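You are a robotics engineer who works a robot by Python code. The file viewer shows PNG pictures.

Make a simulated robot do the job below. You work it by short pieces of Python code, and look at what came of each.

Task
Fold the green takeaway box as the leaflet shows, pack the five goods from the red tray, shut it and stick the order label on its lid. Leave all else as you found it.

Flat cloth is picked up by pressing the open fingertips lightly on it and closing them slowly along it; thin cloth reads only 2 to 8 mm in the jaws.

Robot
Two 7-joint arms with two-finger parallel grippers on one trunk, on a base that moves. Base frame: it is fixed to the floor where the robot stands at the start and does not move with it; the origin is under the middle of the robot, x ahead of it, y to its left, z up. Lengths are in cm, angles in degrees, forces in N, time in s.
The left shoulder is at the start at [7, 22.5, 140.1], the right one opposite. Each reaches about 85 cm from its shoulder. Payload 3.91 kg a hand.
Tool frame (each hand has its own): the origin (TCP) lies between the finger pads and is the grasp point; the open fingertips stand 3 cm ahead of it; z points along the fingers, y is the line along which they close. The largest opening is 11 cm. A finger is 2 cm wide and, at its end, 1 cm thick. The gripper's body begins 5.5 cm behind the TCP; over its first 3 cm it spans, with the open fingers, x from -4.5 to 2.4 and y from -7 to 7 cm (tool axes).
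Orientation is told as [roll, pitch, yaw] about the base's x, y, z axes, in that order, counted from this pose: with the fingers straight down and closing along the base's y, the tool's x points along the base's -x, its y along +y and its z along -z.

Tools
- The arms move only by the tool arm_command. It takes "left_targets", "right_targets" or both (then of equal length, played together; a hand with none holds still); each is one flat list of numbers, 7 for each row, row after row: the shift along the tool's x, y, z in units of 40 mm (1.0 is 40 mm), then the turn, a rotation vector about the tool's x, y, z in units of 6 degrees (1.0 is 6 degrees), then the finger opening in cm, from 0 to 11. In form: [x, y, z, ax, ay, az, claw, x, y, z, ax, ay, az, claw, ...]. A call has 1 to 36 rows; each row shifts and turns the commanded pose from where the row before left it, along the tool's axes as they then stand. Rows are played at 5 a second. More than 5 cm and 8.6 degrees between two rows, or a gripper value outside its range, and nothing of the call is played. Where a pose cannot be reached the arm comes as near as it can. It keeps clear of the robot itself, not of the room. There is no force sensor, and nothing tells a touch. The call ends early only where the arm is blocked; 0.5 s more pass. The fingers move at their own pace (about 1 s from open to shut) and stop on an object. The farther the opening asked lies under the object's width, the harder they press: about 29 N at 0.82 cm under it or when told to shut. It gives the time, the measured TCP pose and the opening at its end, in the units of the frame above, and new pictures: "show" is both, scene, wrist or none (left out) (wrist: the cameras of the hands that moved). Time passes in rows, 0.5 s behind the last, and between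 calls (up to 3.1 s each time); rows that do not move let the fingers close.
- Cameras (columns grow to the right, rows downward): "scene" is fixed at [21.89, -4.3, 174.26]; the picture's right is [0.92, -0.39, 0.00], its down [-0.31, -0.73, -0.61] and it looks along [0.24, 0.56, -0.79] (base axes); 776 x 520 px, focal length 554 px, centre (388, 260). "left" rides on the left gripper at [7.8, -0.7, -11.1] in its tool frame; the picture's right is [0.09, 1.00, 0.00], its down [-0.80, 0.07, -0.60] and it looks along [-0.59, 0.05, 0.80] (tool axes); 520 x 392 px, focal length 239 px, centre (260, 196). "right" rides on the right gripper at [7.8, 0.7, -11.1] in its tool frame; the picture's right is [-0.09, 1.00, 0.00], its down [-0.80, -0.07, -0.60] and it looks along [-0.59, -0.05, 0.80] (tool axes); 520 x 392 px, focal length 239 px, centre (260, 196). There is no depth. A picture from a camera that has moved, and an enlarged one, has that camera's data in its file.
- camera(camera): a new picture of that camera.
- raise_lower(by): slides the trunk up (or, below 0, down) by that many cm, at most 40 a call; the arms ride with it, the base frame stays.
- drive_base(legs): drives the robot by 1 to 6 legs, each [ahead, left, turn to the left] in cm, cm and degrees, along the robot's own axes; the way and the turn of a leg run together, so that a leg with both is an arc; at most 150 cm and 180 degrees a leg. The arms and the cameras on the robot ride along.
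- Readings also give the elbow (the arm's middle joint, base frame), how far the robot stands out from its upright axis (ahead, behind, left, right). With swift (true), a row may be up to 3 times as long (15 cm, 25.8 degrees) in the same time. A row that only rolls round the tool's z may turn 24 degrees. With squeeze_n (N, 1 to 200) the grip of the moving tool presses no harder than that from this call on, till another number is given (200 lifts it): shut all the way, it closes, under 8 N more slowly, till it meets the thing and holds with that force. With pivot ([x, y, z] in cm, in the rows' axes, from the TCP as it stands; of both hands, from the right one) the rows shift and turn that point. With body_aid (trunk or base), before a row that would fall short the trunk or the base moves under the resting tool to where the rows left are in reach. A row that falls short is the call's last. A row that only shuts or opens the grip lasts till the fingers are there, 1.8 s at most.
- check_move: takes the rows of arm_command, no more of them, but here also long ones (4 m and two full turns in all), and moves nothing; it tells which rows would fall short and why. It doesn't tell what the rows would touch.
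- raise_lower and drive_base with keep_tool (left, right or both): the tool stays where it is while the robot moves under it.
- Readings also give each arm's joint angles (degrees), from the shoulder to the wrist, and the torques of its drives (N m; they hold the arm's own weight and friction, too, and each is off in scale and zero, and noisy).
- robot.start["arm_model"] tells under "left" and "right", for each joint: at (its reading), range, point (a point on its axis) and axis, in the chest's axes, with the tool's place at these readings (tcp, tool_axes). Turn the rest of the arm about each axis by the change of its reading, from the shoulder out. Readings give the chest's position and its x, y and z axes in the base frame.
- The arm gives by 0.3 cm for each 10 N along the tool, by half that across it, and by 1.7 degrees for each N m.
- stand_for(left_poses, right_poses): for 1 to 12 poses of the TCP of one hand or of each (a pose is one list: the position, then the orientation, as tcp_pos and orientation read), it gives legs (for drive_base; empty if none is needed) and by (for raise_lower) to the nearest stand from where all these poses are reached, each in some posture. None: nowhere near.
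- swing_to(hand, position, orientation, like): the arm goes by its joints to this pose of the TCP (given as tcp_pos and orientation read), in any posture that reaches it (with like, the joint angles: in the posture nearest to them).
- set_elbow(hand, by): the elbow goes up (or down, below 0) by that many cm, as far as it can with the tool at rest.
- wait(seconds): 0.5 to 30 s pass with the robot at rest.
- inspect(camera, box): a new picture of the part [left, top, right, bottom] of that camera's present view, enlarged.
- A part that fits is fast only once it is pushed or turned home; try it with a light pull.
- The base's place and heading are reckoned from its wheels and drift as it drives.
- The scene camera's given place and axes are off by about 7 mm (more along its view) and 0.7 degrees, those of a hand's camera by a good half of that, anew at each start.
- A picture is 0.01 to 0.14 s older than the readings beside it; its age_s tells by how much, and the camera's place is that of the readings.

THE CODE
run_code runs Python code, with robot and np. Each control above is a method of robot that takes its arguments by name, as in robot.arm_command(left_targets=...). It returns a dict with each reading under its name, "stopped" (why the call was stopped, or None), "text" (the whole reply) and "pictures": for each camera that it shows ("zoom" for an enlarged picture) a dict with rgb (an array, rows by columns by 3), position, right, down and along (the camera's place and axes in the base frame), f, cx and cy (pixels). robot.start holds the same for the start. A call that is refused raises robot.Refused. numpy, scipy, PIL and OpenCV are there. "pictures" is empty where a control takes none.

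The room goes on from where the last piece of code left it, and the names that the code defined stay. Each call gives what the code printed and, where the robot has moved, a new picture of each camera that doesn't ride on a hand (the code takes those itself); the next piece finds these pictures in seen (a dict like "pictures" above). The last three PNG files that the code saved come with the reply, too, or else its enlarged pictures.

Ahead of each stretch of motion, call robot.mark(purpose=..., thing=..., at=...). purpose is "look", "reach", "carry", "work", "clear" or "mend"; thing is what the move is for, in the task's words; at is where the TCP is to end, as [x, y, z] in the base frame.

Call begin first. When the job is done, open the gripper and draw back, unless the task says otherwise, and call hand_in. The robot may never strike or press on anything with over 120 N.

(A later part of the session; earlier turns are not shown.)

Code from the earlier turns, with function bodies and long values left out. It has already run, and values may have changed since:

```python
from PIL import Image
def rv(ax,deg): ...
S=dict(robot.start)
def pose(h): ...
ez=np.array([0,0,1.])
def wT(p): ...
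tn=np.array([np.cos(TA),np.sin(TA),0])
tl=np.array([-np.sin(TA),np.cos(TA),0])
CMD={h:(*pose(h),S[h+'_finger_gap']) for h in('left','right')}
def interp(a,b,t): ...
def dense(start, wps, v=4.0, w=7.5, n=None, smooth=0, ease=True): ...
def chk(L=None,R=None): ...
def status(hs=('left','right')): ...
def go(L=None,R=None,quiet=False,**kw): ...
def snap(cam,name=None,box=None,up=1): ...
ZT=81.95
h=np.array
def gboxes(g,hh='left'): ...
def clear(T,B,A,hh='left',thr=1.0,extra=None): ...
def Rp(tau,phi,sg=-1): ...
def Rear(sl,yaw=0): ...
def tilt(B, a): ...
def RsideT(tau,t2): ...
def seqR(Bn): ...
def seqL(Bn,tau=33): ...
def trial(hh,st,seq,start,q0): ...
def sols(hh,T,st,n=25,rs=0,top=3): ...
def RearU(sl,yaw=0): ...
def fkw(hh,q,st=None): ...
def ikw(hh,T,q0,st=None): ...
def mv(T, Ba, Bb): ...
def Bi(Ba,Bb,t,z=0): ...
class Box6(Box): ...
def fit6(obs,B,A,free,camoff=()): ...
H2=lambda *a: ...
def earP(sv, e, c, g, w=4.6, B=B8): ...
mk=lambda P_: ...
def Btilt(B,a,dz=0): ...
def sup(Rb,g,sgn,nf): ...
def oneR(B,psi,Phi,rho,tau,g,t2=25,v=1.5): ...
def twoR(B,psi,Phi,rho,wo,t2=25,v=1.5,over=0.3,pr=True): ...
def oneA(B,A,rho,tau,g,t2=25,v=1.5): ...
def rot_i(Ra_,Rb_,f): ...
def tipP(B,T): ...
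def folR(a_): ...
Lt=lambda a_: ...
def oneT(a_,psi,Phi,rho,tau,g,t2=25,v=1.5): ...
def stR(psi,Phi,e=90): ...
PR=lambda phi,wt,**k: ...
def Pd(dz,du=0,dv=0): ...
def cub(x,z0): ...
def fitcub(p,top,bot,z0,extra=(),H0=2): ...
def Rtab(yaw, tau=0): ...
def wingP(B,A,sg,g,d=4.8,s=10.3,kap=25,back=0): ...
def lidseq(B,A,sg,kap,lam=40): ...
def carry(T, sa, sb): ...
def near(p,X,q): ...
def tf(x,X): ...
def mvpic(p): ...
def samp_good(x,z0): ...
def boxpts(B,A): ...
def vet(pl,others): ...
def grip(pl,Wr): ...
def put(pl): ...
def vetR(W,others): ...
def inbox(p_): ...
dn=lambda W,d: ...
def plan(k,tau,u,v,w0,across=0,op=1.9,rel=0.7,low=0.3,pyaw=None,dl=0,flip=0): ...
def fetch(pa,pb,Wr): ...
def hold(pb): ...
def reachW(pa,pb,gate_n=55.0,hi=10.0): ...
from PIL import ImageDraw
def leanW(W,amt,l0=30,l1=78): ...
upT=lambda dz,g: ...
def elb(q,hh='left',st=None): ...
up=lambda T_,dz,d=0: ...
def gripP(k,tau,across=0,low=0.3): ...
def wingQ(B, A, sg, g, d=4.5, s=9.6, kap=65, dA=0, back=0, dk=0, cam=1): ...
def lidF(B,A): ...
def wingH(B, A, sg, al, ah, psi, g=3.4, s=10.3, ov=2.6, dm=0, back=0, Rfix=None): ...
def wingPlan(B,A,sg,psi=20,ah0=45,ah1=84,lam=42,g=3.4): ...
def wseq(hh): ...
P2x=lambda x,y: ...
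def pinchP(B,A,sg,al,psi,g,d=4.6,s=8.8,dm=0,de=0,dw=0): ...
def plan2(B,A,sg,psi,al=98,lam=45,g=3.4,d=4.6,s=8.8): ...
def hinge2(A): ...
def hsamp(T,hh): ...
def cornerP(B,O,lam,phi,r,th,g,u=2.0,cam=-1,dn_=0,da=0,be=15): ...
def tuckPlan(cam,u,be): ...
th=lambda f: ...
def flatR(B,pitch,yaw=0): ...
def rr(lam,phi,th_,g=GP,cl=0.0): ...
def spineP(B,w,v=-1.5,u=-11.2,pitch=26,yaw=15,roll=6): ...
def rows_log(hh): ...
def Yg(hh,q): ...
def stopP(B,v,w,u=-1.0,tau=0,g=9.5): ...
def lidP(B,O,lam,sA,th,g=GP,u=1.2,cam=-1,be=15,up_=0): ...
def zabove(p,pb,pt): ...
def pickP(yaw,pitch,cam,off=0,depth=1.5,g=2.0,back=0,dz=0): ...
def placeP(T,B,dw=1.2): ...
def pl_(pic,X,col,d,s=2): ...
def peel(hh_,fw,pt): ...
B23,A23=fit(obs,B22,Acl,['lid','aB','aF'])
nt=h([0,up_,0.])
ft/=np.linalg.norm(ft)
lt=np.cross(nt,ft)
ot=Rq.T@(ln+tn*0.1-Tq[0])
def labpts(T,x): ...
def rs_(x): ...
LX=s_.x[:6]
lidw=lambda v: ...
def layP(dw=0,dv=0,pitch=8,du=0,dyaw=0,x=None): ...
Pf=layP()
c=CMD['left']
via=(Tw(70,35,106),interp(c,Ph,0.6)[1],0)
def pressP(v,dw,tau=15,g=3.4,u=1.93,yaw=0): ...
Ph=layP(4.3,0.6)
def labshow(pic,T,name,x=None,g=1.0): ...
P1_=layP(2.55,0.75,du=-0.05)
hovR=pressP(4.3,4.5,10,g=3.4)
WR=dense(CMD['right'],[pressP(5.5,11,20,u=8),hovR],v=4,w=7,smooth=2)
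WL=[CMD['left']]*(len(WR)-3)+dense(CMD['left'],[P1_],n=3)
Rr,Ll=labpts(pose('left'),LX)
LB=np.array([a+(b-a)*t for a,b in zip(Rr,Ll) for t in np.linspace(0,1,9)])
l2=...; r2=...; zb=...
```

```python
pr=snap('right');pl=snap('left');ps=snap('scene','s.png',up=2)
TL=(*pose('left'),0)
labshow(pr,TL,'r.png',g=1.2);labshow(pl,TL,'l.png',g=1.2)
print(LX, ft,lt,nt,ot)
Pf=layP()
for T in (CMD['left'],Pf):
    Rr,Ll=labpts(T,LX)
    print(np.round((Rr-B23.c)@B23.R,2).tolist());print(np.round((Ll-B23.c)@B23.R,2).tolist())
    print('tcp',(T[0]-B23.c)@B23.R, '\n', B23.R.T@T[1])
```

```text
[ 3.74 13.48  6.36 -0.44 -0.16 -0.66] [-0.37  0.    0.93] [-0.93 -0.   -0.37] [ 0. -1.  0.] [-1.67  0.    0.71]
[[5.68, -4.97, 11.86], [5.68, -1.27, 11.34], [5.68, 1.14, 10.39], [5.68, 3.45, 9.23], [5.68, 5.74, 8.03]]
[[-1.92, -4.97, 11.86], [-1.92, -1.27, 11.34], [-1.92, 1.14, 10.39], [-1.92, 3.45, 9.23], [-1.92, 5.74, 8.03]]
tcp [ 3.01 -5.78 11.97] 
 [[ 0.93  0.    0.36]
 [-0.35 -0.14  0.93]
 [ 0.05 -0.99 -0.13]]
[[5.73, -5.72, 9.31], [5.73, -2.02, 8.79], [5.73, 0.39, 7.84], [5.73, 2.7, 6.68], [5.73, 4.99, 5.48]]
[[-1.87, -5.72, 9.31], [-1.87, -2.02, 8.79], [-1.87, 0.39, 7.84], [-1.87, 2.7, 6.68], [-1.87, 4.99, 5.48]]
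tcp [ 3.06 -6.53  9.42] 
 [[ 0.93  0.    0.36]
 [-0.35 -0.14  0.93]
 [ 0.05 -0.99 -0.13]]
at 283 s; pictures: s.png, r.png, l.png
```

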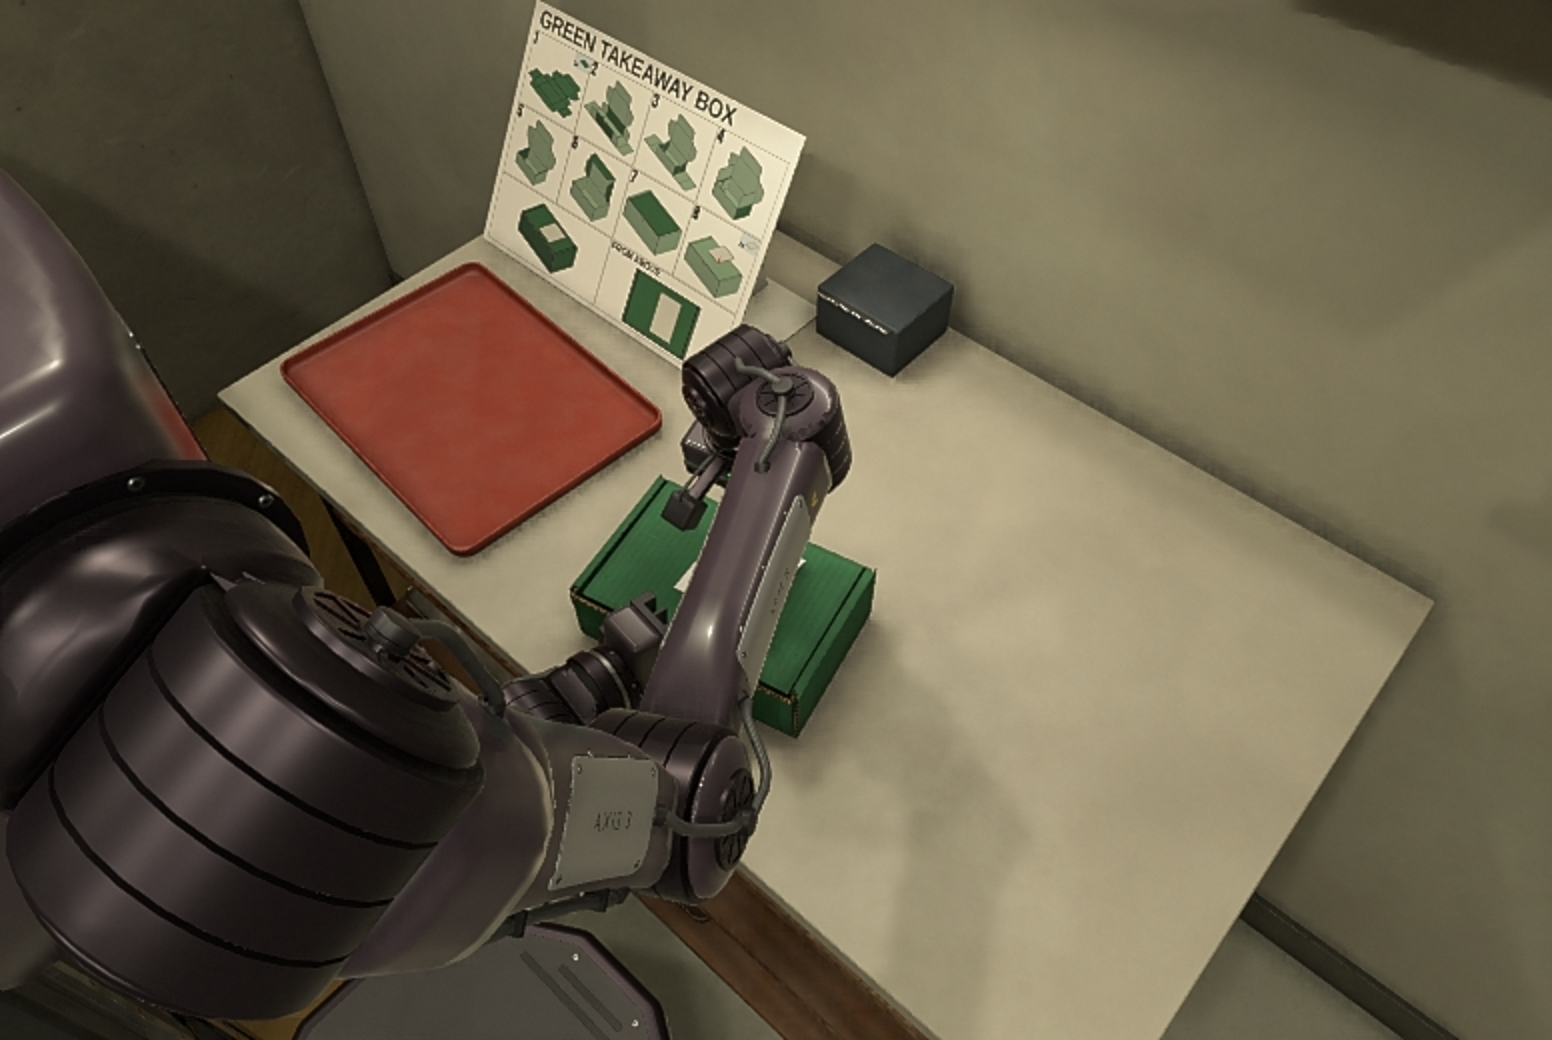

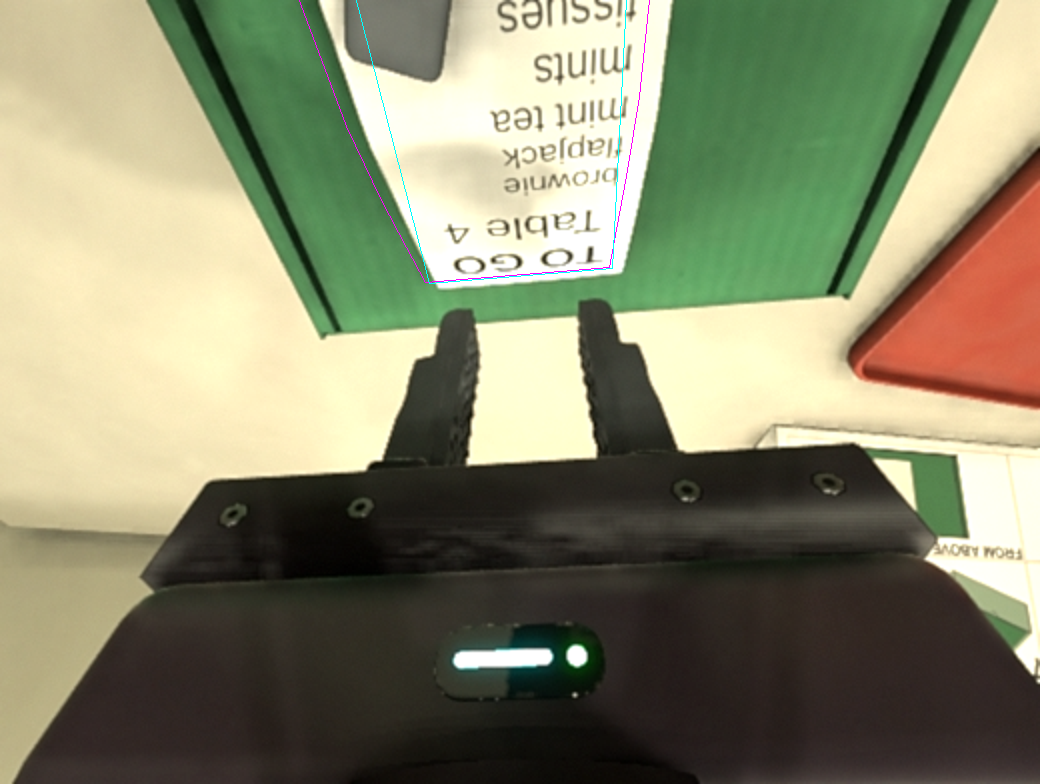

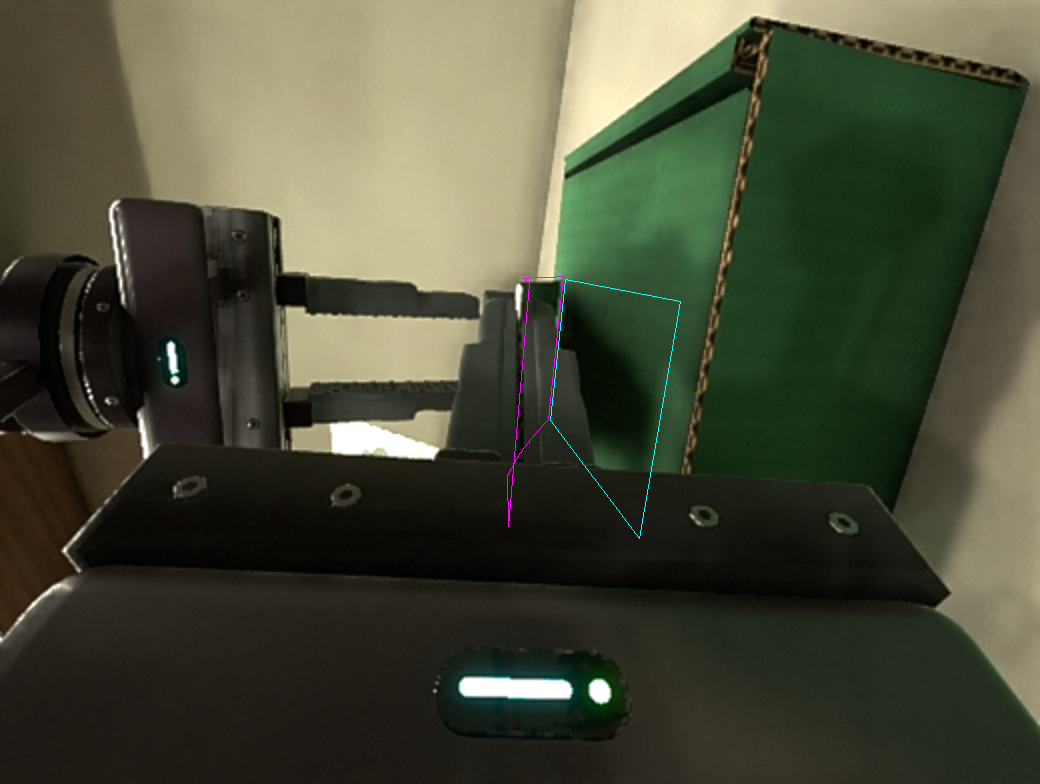

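```python
def onw(pic,px,w):
    d=np.array(pic['along'])+np.array(pic['right'])*(px[0]-pic['cx'])/pic['f']+np.array(pic['down'])*(px[1]-pic['cy'])/pic['f']
    o=(np.array(pic['position'])-B23.c)@B23.R;d=d@B23.R
    return o+d*(w-o[2])/d[2]
for nm,px,w in (('lab far R',(438,289),7.9),('lab far L',(624,273),7.9),('box far R',(322,338),7.9),('box far L',(851,298),7.9),('gapR',(330,334),7.85),('gapL',(836,295),7.85),('R edge',(148,0),7.9),('L edge',(997,0),7.9)):
    print(nm,np.round(onw(pr,(px[0]/2,px[1]/2),w),2))
WL=dense(CMD['left'],[layP(1.6,0.45,du=-0.03),layP(0.7,0.15),layP(0,0)],v=0.6,w=3)
print(len(WL));chk(L=WL)
print(clear(Pf,B23,A23,'left',1.5))
```

```text
lab far R [5.42 5.92 7.9 ]
lab far L [-2.34  5.87  7.9 ]
box far R [11.32  8.06  7.9 ]
box far L [-12.18   8.04   7.9 ]
gapR [10.89  7.9   7.85]
gapL [-11.51   7.86   7.85]
R edge [11.38 -4.16  7.9 ]
L edge [-12.13  -2.02   7.9 ]
6
check 6 rows: every row is in reach
{'front/fin+': 0.5, 'lid/tip+': 0.5, 'lid/fin+': 0.3, 'lid/tip-': 1.5, 'tuck/tip+': 1.5, 'tuck/fin+': 0.6}
at 283 s; pictures: scene
```

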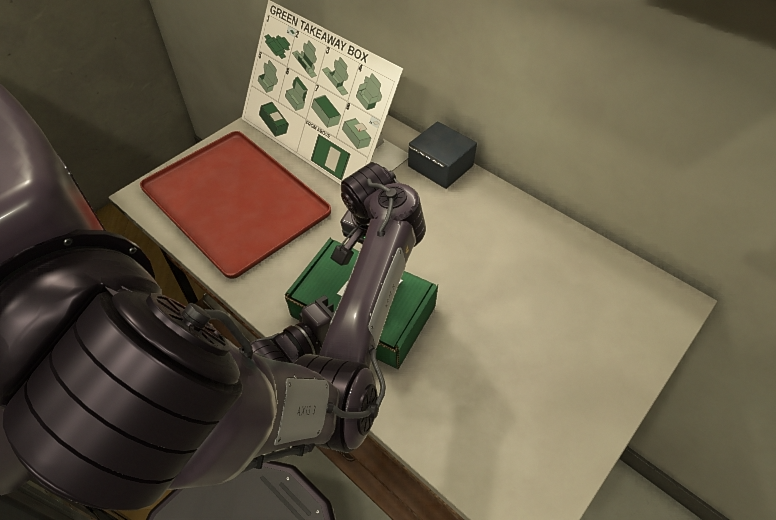

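```python
WL=dense(CMD['left'],[layP(1.6,0.45,du=-0.05),layP(0.7,0.15,du=-0.05),layP(0,0,du=-0.05)],n=7)
WR=dense(CMD['right'],[pressP(4.0,1.8,10)],n=7)
if chk(L=WL,R=WR):
    robot.mark(purpose='carry',thing='order label',at=[float(x) for x in WL[-1][0]])
    go(L=WL,R=WR)
pr=snap('right');pl=snap('left')
TL=(*pose('left'),0)
labshow(pr,None,'r.png',g=1.0);labshow(pl,None,'l.png',g=1.3)
```

```text
check 7 rows: every row is in reach
t 284.7
left T [53.01 24.92 91.59] err(tool) [-0.01 -0.08  0.23] 0.2 gap 0.03 q [ -9.  -7. -49.  57.  46.  25. 107.] tau [1.56, -9.55, -1.75, 5.28, 0.35, 0.57, -0.04]
right T [62.94 28.44 94.72] err(tool) [0.15 0.01 0.01] 0.4 gap 3.32 q [ 26.   2. -33.  68. -46. -74.  65.] tau [20.08, -2.93, 2.62, 12.03, 0.29, 0.06, 0.07]
at 285 s; pictures: scene, r.png, l.png
```

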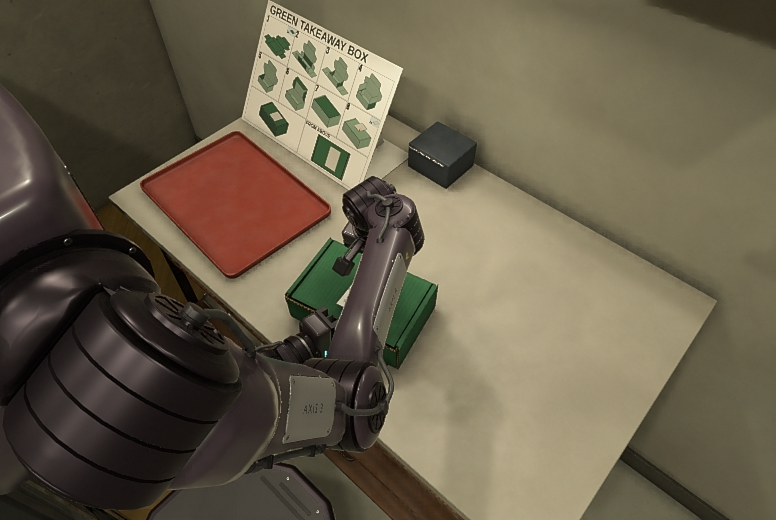

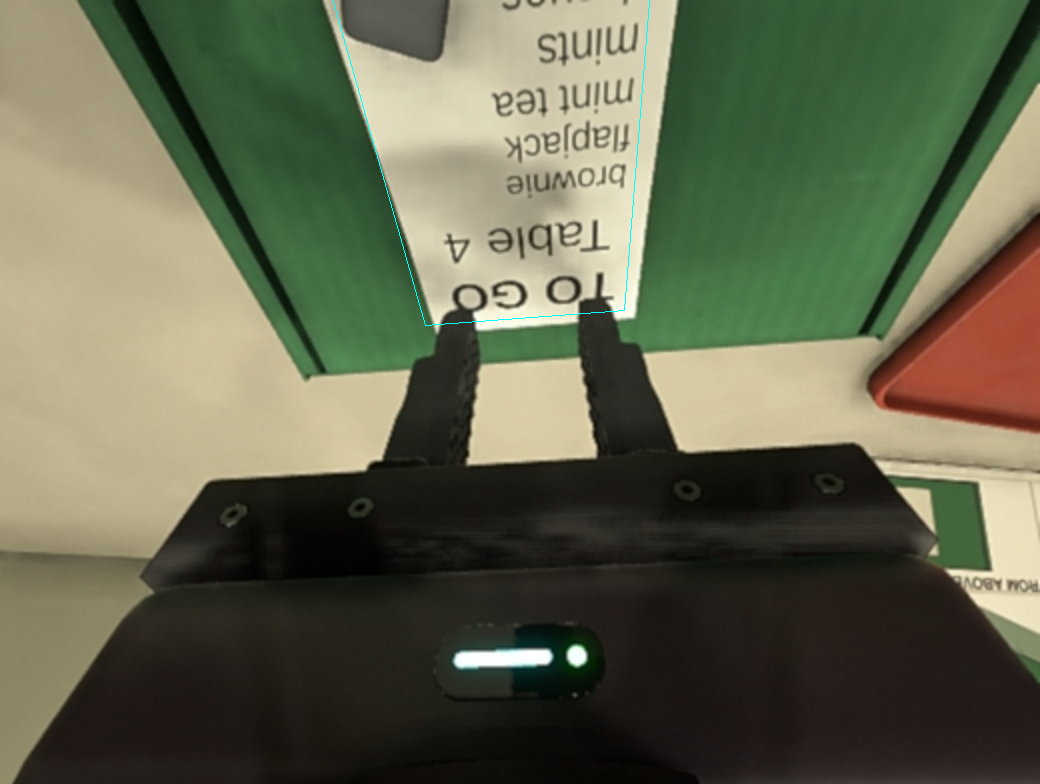

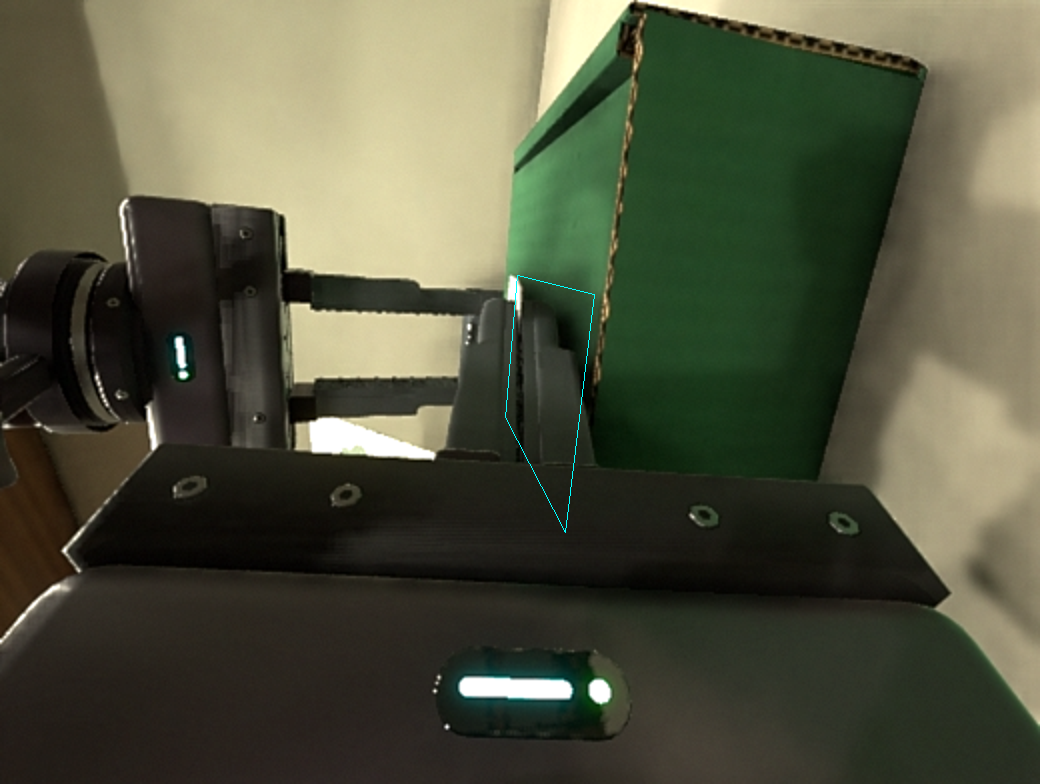

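```python
for nm,px,w in (('lab far R',(438,332),7.85),('lab far L',(636,318),7.85),('box far R',(305,379),7.9),('box far L',(884,338),7.9),('R edge',(78,0),7.9),('lab R mid',(376,150),7.85),('lab L mid',(659,150),7.85)):
    print(nm,np.round(onw(pr,(px[0]/2,px[1]/2),w),2))
Rr,Ll=labpts(TL,LX);print(np.round((Rr[:2]-B23.c)@B23.R,2),np.round((Ll[:2]-B23.c)@B23.R,2))
Rp=pressP(4.0,-0.35,10)
print(chk(R=dense(CMD['right'],[Rp],n=4)))
print('tips',[(np.round((Rp[0]+Rp[1]@h([x,y,3])-B23.c)@B23.R,2)) for x in(-1,1) for y in(-2.2,2.2)])
```

```text
lab far R [5.31 5.99 7.85]
lab far L [-2.31  6.03  7.85]
box far R [11.46  7.95  7.9 ]
box far L [-12.17   7.92   7.9 ]
R edge [11.55 -4.68  7.9 ]
lab R mid [ 5.65 -0.78  7.85]
lab L mid [-2.44 -0.03  7.85]
[[ 5.75 -5.49  9.37]
 [ 5.75 -1.79  8.85]] [[-1.85 -5.49  9.34]
 [-1.85 -1.79  8.82]]
check 4 rows: every row is in reach
True
tips [array([4.13, 5.82, 7.71]), array([-0.27,  5.82,  7.71]), array([4.13, 3.85, 7.36]), array([-0.27,  3.85,  7.36])]
at 285 s; pictures: scene
```

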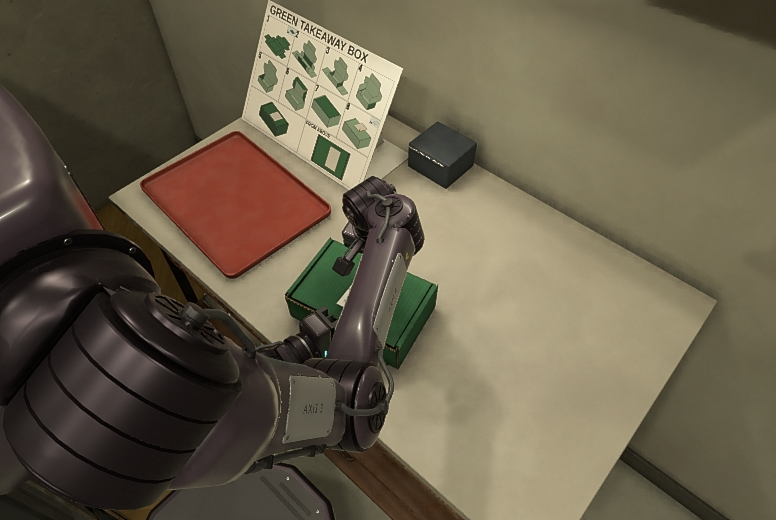

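```python
tau0=np.array(S['right_joint torques'],float)
WR=dense(CMD['right'],[pressP(4.0,0.3,10)],n=3)+dense(pressP(4.0,0.3,10),[pressP(4.0,-0.4,10)],n=3,ease=False)
robot.mark(purpose='work',thing='order label',at=[float(x) for x in WR[-1][0]])
go(R=WR)
print(np.array(S['right_joint torques'])-tau0)
pr=snap('right');pl=snap('left')
labshow(pr,None,'r.png',g=1.0);labshow(pl,None,'l.png',g=1.3)
```

```text
t 286.1
right T [63.2  28.32 93.05] err(tool) [-0.17 -0.18 -0.47] 0.5 gap 3.32 q [ 27.   3. -36.  64. -43. -70.  63.] tau [14.37, -1.58, 0.95, 6.19, 0.29, 0.26, -0.02]
[-5.71  1.35 -1.67 -5.84  0.    0.2  -0.09]
at 286 s; pictures: scene, r.png, l.png
```

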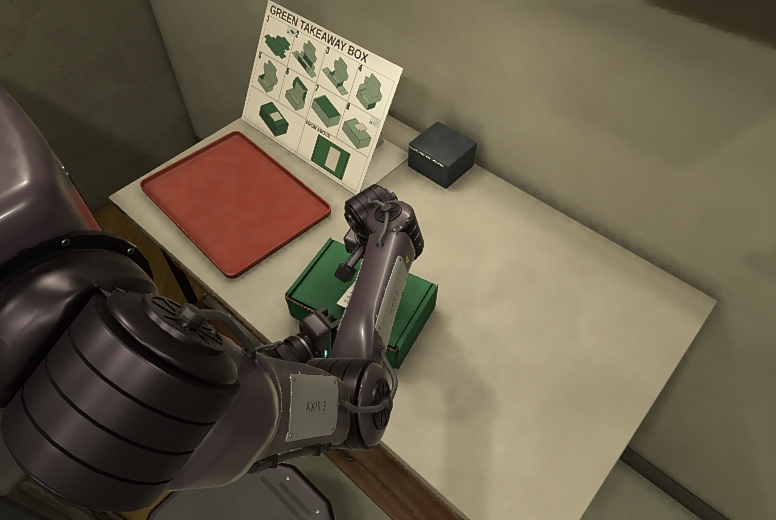

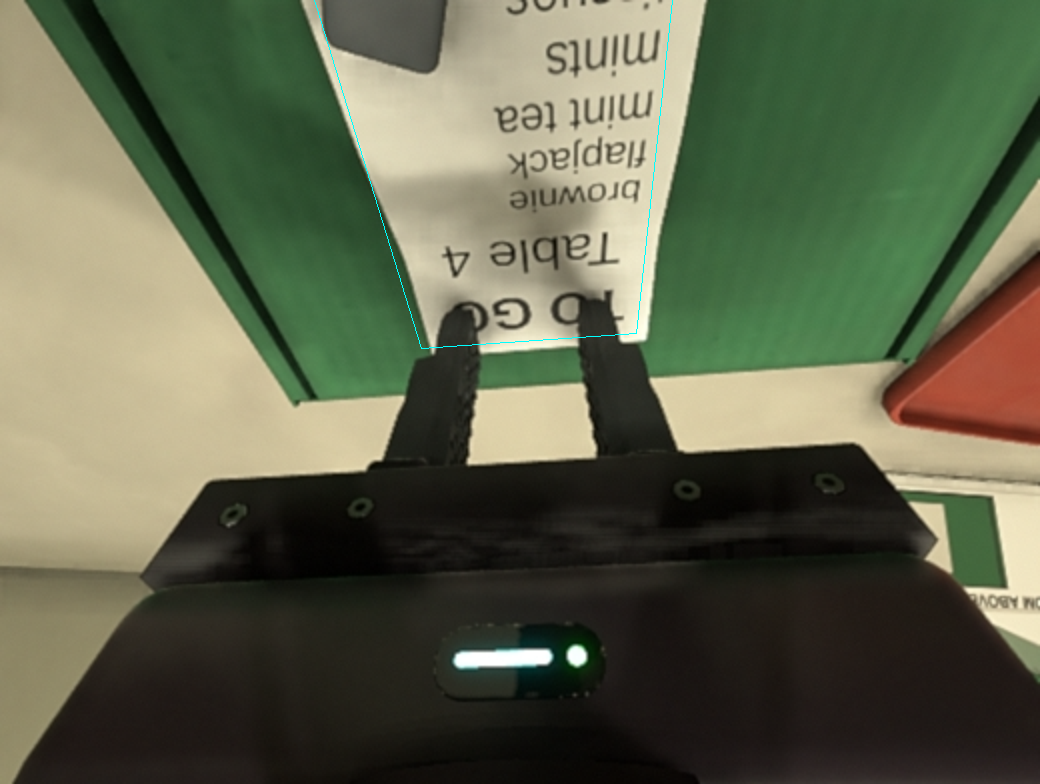

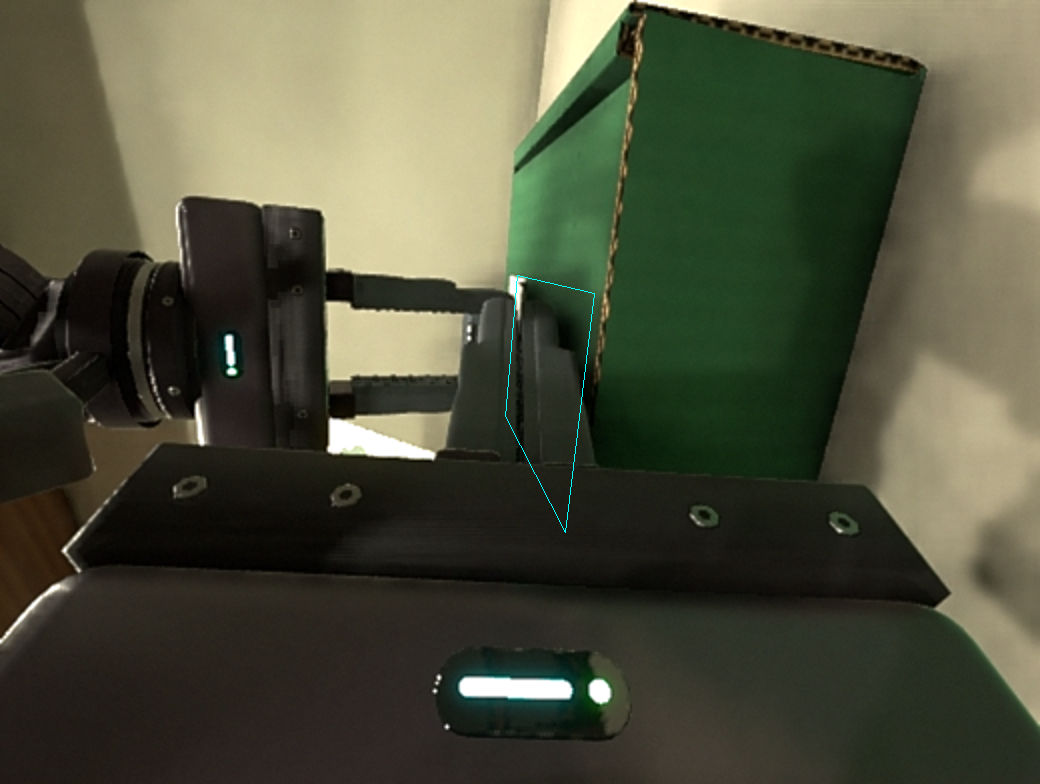

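```python
print(B23.R.T@tn,B23.R.T@tl, wT(B23.c), ZT)
print(S['left_elbow'] if 'left_elbow' in S else [k for k in S])
```

```text
[0.23 0.97 0.  ] [-0.97  0.23  0.  ] [58.44 29.36 82.12] 81.95
[-5.23, 48.88, 114.76]
at 286 s; pictures: none, as the robot has not moved
```

```python
P0=CMD['left'];zf=P0[1][:,2]
bw=lambda u,v,w:B23.R@h([u,v,w],float)
Po=(P0[0]+bw(0,0,0.45),P0[1],1.0)
Pb1=(Po[0]-2.5*zf+bw(0,0,-0.1),P0[1],1.2)
Pb2=(Po[0]-4.5*zf+bw(-1.0,0,0.0),rv(ez,-4)@P0[1],1.4)
Pb3=(Po[0]-4.5*zf+bw(-9,0,2.5),rv(ez,-8)@P0[1],3)
Pb4=(Po[0]-4.5*zf+bw(-19,2,7),rv(ez,-5)@P0[1],6)
q=np.array(S['left_joint angles'],float)
for T in (Po,Pb1,Pb2,Pb3,Pb4):
    q,e,a=ikw('left',T,q);print(np.round(wT(T[0]),1),np.round(q),round(e,2),round(a,1),'elbow',elb(q),clear(T,B23,A23,'left',1.5,extra={'R':hsamp(CMD['right'],'right')}))
WL=dense(P0,[Po],n=2,ease=False)+[Po]*2+dense(Po,[Pb1,Pb2,Pb3,Pb4],v=2.6,smooth=1)
chk(L=WL)
print(gboxes(1.0,'left'))
```

```text
[52.8 24.9 92. ] [ -9.  -7. -49.  58.  45.  24. 107.] 0.0 0.0 elbow [ 15.  47. 115.] {'front/fin+': 0.4, 'lid/tip+': 0.4, 'lid/fin+': 0.3, 'tuck/tip+': 1.4, 'tuck/fin+': 0.6}
[50.3 25.3 92.2] [-13.  -5. -50.  62.  46.  24. 106.] 0.0 0.0 elbow [ 13.  48. 115.] {'front/tip+': 0.7, 'front/fin+': 0.2, 'lid/tip+': 0.6, 'lid/fin+': 0.7, 'tuck/tip+': 0.9, 'tuck/fin+': 0.7}
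[48.1 26.5 92.6] [-16.   1. -52.  70.  43.  24. 105.] 0.0 0.0 elbow [ 11.  51. 115.] {'front/tip+': 0.7, 'lid/tip+': 0.9, 'tuck/tip+': 0.9}
[46.3 34.3 95.1] [-22.  19. -50.  88.  39.  20. 107.] 0.0 0.0 elbow [  8.  60. 117.] {}
[46.  44.5 99.6] [-30.  34. -43. 103.  41.  16. 114.] 0.0 0.0 elbow [  6.  68. 121.] {}
check 15 rows: every row is in reach
{'rail': (array([-2.3, -5.7, -7.6]), array([ 2.3,  5.7, -5.5])), 'house': (array([ -2.4,  -5.2, -11. ]), array([ 2.4,  5.2, -7.6])), 'motor': (array([-4.6, -2.1, -9.7]), array([-2. ,  2.1, -5.5])), 'flange': (array([ -4.,  -4., -15.]), array([  4.,   4., -11.])), 'wrist': (array([ -5.,  -5., -24.]), array([  5.,   5., -15.])), 'cam': (array([  6.8,  -2.7, -14.8]), array([ 11. ,   1.3, -10.2])), 'brk': (array([  3.,  -1., -15.]), array([  8. ,   1. , -12.5])), 'tip+': (array([-1. ,  0.5,  0.7]), array([1. , 1.5, 3. ])), 'fin+': (array([-1.05,  0.5 , -5.5 ]), array([1.05, 2.  , 0.7 ])), 'tip-': (array([-1. , -1.5,  0.7]), array([ 1. , -0.5,  3. ])), 'fin-': (array([-1.05, -2.  , -5.5 ]), array([ 1.05, -0.5 ,  0.7 ]))}
at 286 s; pictures: scene
```

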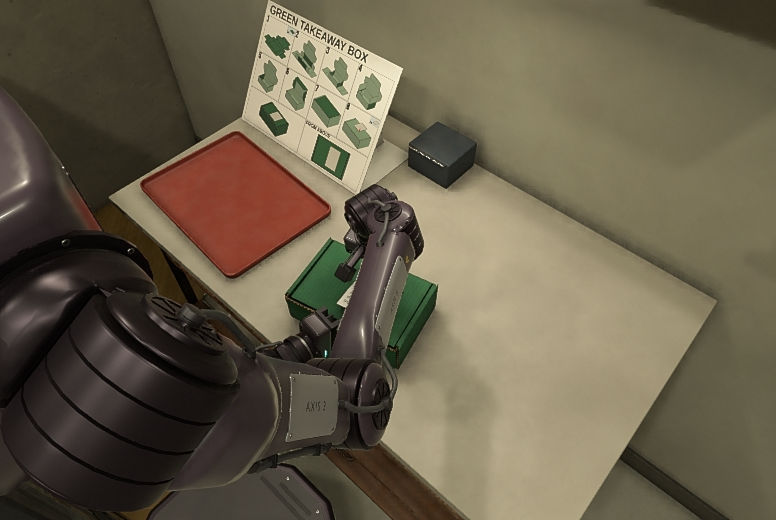

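```python
Po=(P0[0]+bw(0,0,0.5),P0[1],0.9)
Pb1=(Po[0]-2.5*zf+bw(0,0,0.05),P0[1],1.0)
Pb2=(Po[0]-4.8*zf+bw(-1.0,0,0.1),rv(ez,-3)@P0[1],1.0)
WL=[(P0[0]+bw(0,0,0.1),P0[1],0.9),(P0[0]+bw(0,0,0.3),P0[1],0.9),Po]+dense(Po,[Pb1,Pb2],v=1.3,smooth=1)
if chk(L=WL):
    robot.mark(purpose='clear',thing='order label',at=[float(x) for x in WL[-1][0]])
    go(L=WL)
status(['right'])
pr=snap('right');pl=snap('left')
labshow(pr,None,'r.png',g=1.0);labshow(pl,None,'l.png',g=1.3)
```

```text
check 8 rows: every row is in reach
t 288.3
left T [47.85 26.67 92.53] err(tool) [-0.13  0.23  0.03] 0.5 gap 0.84 q [-15.   1. -53.  69.  47.  23. 107.] tau [0.69, -8.1, -1.29, 4.96, 0.45, 0.7, 0.0]
right T [63.2  28.32 93.05] err(tool) [-0.17 -0.18 -0.47] 0.4 gap 3.32 q [ 27.   3. -36.  64. -43. -70.  63.] tau [14.54, -2.07, 1.73, 6.58, 0.2, 0.0, 0.1]
at 288 s; pictures: scene, r.png, l.png
```

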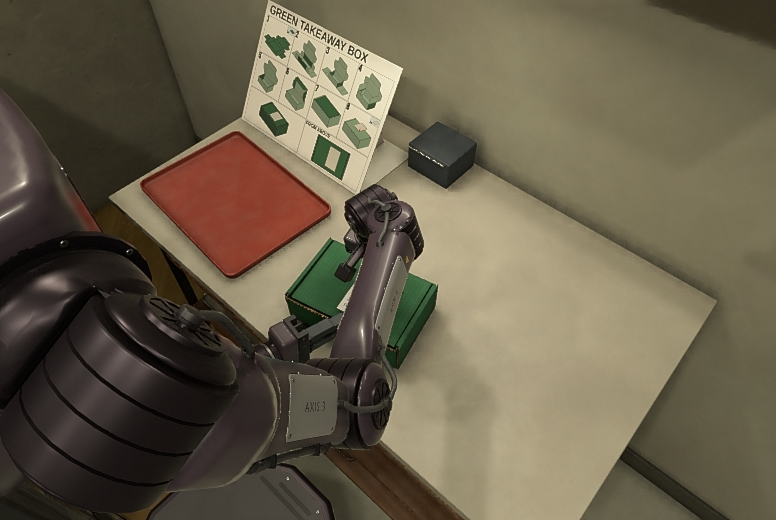

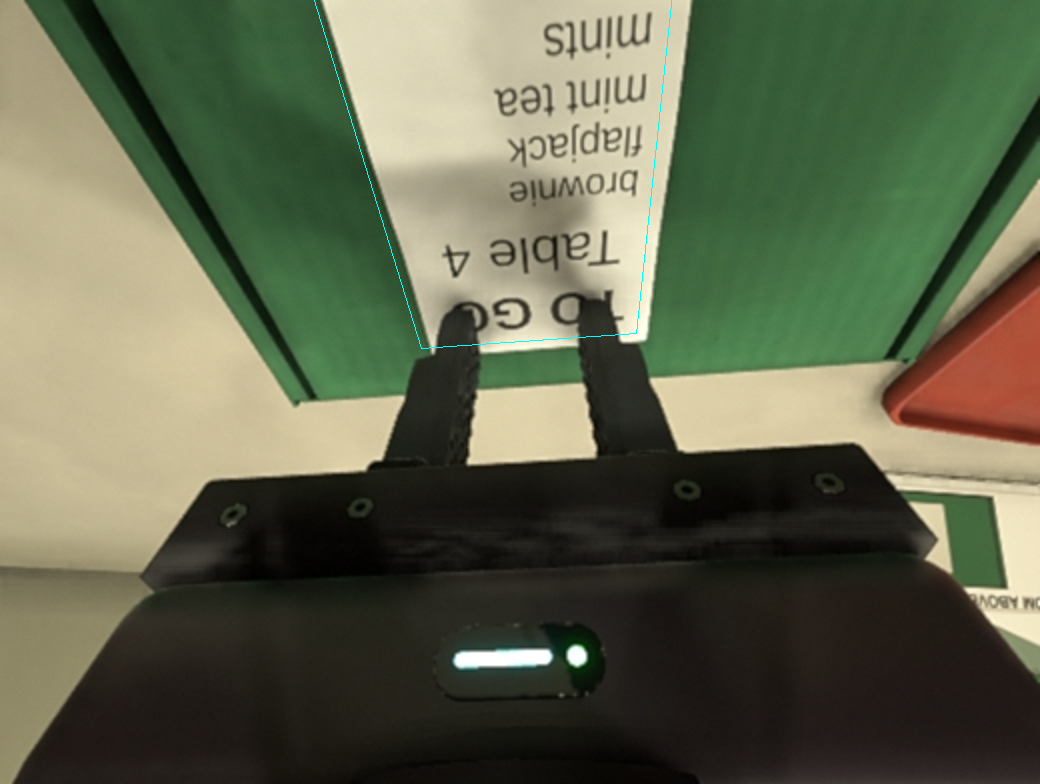

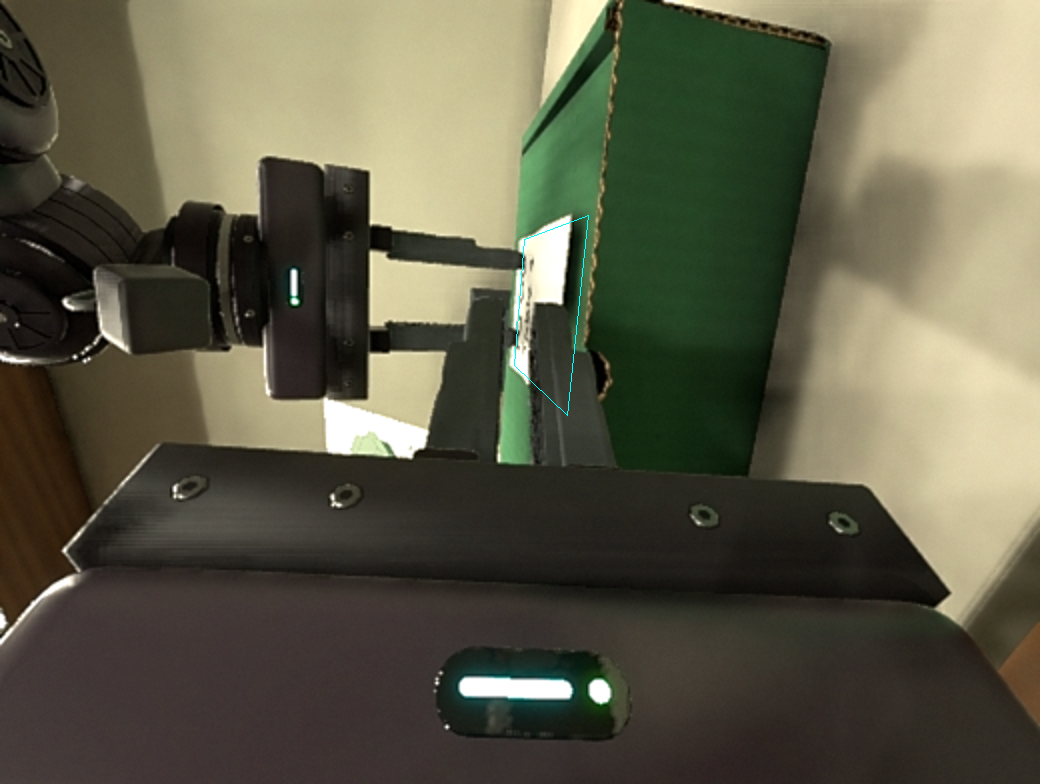

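```python
Pb3=(Pb2[0]+bw(-7,0,2.5),rv(ez,-8)@P0[1],3)
Pb4=(Pb2[0]+bw(-16,2.0,8),rv(ez,-5)@P0[1],6)
q=np.array(S['left_joint angles'],float)
for T in (Pb3,Pb4):
    q,e,a=ikw('left',T,q);print(np.round(wT(T[0]),1),np.round(q),round(e,2),'elbow',elb(q))
TAU=4
fp=lambda vc,dw,g=3.4:pressP(vc-0.85,dw+0.06,TAU,g)
VC=[2.3,0.0,-2.3,-4.6]
q=np.array(S['right_joint angles'],float)
for vc in VC:
    T=fp(vc,-0.45);q,e,a=ikw('right',T,q);print(vc,np.round(q),round(e,2),elb(q,'right'),clear(Pb4,B23,A23,'left',6,extra={'R':hsamp(T,'right')}), np.round((T[0]+T[1]@h([1,0,3])-B23.c)@B23.R,2),np.round((T[0]+T[1]@h([-1,0,3])-B23.c)@B23.R,2))
def hop(T0,v0,vc,depth):
    a=interp(T0,fp(vc,0),0.15);a=(a[0]+bw(0,0,1.2),a[1],a[2])
    return [a,fp(vc+0.35,1.1),fp(vc,0.45),fp(vc,-0.1),fp(vc,depth)]
WL=dense(CMD['left'],[Pb3,Pb4],v=3.2,smooth=1);print(len(WL))
WR=[];T0=CMD['right']
for vc in VC: WR+=hop(T0,0,vc,-0.45);T0=WR[-1]
WR=[CMD['right']]*2+WR
chk(L=WL+[WL[-1]]*(len(WR)-len(WL)),R=WR)
```

```text
[46.2 33.4 95.3] [-21.  18. -52.  87.  41.  19. 107.] 0.0 elbow [  9.  60. 117.]
[ 46.1  42.6 100.8] [-28.  34. -46. 105.  43.  14. 112.] 0.0 elbow [  7.  68. 121.]
2.3 [ 25.  -0. -30.  62. -49. -76.  64.] 0.0 [ 33.   8. 118.] {} [1.93 1.3  7.27] [1.93 3.3  7.41]
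0.0 [ 20.   1. -29.  68. -51. -78.  65.] 0.0 [ 30.   8. 117.] {} [ 1.93 -1.    7.21] [1.93 1.   7.35]
-2.3 [ 15.   2. -28.  75. -50. -80.  64.] 0.0 [ 28.   7. 116.] {} [ 1.93 -3.3   7.15] [ 1.93 -1.3   7.29]
-4.6 [ 10.   3. -27.  80. -48. -82.  62.] 0.0 [ 25.   7. 115.] {} [ 1.93 -5.6   7.09] [ 1.93 -3.6   7.23]
7
check 22 rows: every row is in reach
at 288 s; pictures: scene
```

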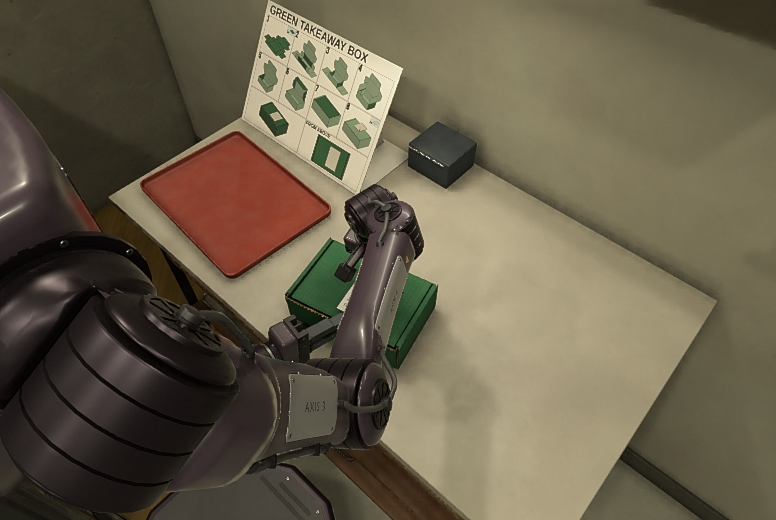

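```python
Pb4=(Pb2[0]+bw(-14.5,2.0,8),rv(ez,-5)@P0[1],6)
WL=dense(CMD['left'],[Pb3,Pb4],n=7,smooth=1)
WR=[CMD['right']]*2+hop(CMD['right'],0,VC[0],-0.4)
robot.mark(purpose='work',thing='order label',at=[float(x) for x in fp(VC[1],-0.4)[0]])
ok=go(L=WL,R=WR);print('L elbow',wT(np.array(S['left_elbow'])))
if ok: ok=go(R=hop(CMD['right'],0,VC[1],-0.45))
pr=snap('right');pl=snap('left')
labshow(pr,None,'r.png',g=1.0);labshow(pl,None,'l.png',g=1.3)
```

```text
t 290.5
left T [ 46.75  41.02 100.67] err(tool) [0.04 0.06 0.32] 0.4 gap 6.03 q [-25.  33. -50. 104.  46.  12. 111.] tau [-0.22, 1.97, 1.41, 5.37, 0.5, 0.62, -0.04]
right T [60.84 28.03 92.84] err(tool) [ 0.04  0.08 -0.34] 0.2 gap 3.32 q [ 24.  -1. -29.  64. -50. -77.  64.] tau [15.66, -2.39, 1.28, 7.41, 0.45, 0.33, 0.09]
L elbow [  8.2   67.21 120.  ]
t 291.9
right T [58.68 27.58 92.91] err(tool) [-0.08  0.14 -0.52] 0.4 gap 3.32 q [ 21.   1. -29.  69. -53. -78.  67.] tau [12.69, -1.91, 0.92, 5.87, 0.1, 0.06, 0.04]
at 292 s; pictures: scene, r.png, l.png
```

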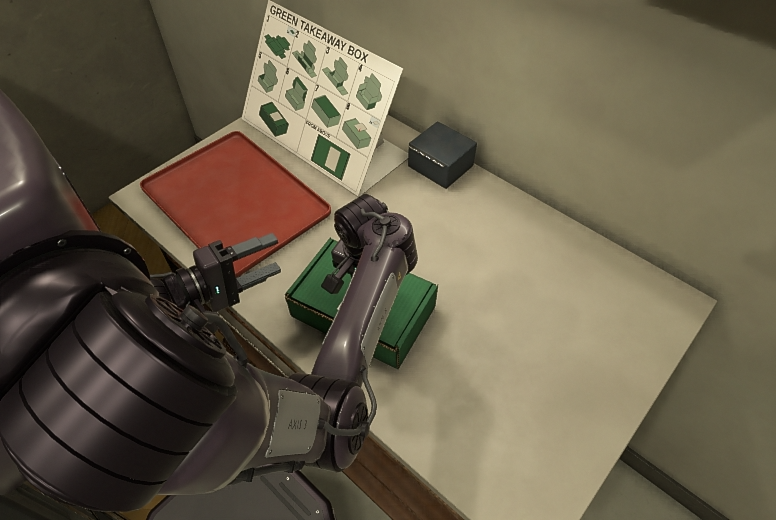

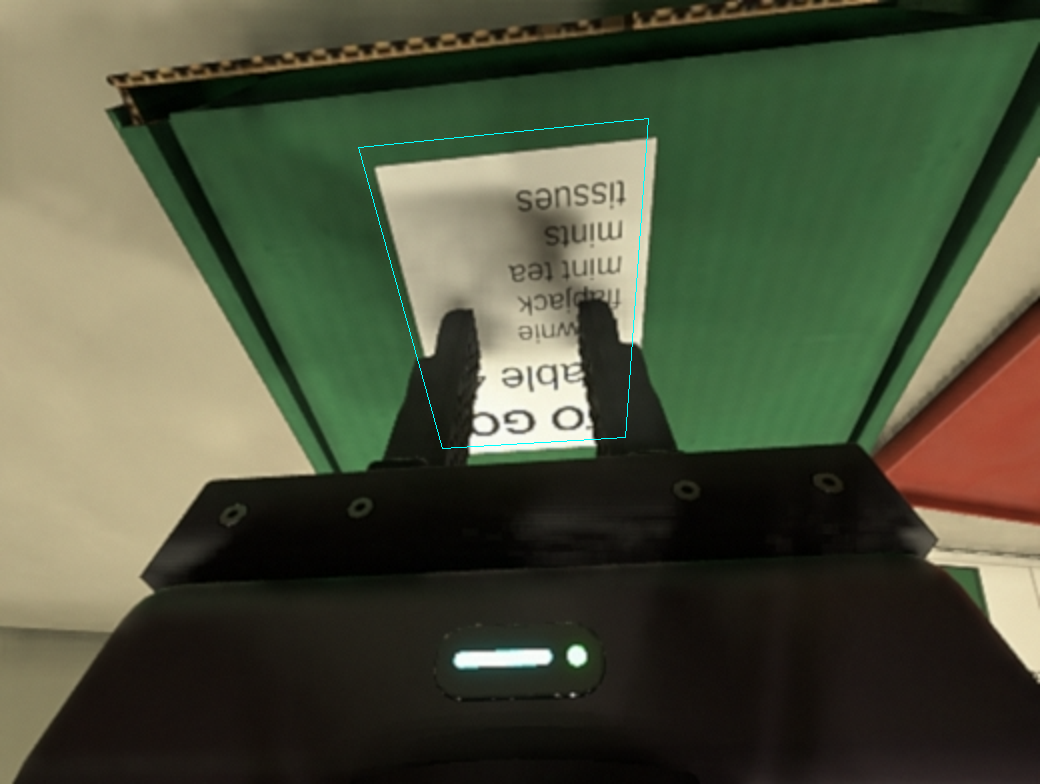

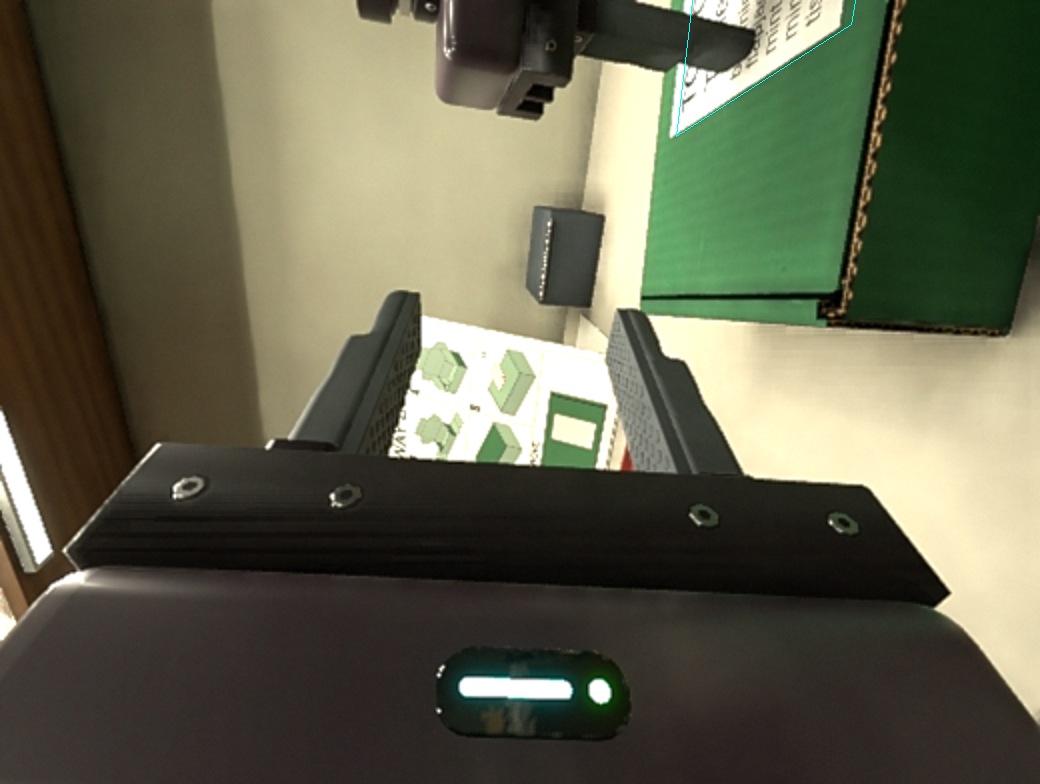

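```python
for nm,px,w in (('lab near R',(375,167),7.5),('lab near L',(657,138),7.5),('lid near R',(171,114),7.45),('lid near L',(1038,19),7.45),('front top R',(110,80),7.6),('front top mid',(560,28),7.6),('side R end',(106,109),7.9)):
    print(nm,np.round(onw(pr,(px[0]/2,px[1]/2),w),2))
print(A23)
robot.mark(purpose='work',thing='order label',at=[float(x) for x in fp(-4.4,-0.45)[0]])
ok=go(R=hop(CMD['right'],0,-2.2,-0.45))
if ok: ok=go(R=hop(CMD['right'],0,-4.4,-0.45))
pr=snap('right');pl=snap('left')
labshow(pr,None,'r.png',g=1.2);labshow(pl,None,'l.png',g=1.2)
```

```text
lab near R [ 5.44 -5.29  7.5 ]
lab near L [-2.13 -5.32  7.5 ]
lid near R [10.29 -6.99  7.45]
lid near L [-10.6   -7.03   7.45]
front top R [11.26 -7.83  7.6 ]
front top mid [ 0.33 -7.86  7.6 ]
side R end [11.53 -7.29  7.9 ]
{'aF': np.float64(86.05949094474944), 'aB': np.float64(92.16156406854208), 'lid': np.float64(89.31188553117322), 'eFL': 90, 'eBL': 90, 'eFR': 90, 'eBR': 90, 'sL': 90, 'pL': 90, 'iL': 90, 'sR': 90, 'pR': 90, 'iR': 90, 'wL': 89.5, 'wR': 89.5, 'tuck': 90}
t 293.2
right T [56.46 26.87 92.8 ] err(tool) [ 0.06 -0.05 -0.47] 0.4 gap 3.32 q [ 16.   2. -28.  74. -54. -79.  68.] tau [12.88, -1.97, 1.23, 7.27, 0.04, -0.1, 0.01]
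t 294.4
right T [54.28 26.37 92.68] err(tool) [ 0.09 -0.03 -0.41] 0.4 gap 3.28 q [ 12.   4. -28.  80. -55. -81.  69.] tau [11.13, -2.38, 0.52, 6.77, 0.13, 0.16, 0.07]
at 294 s; pictures: scene, r.png, l.png
```

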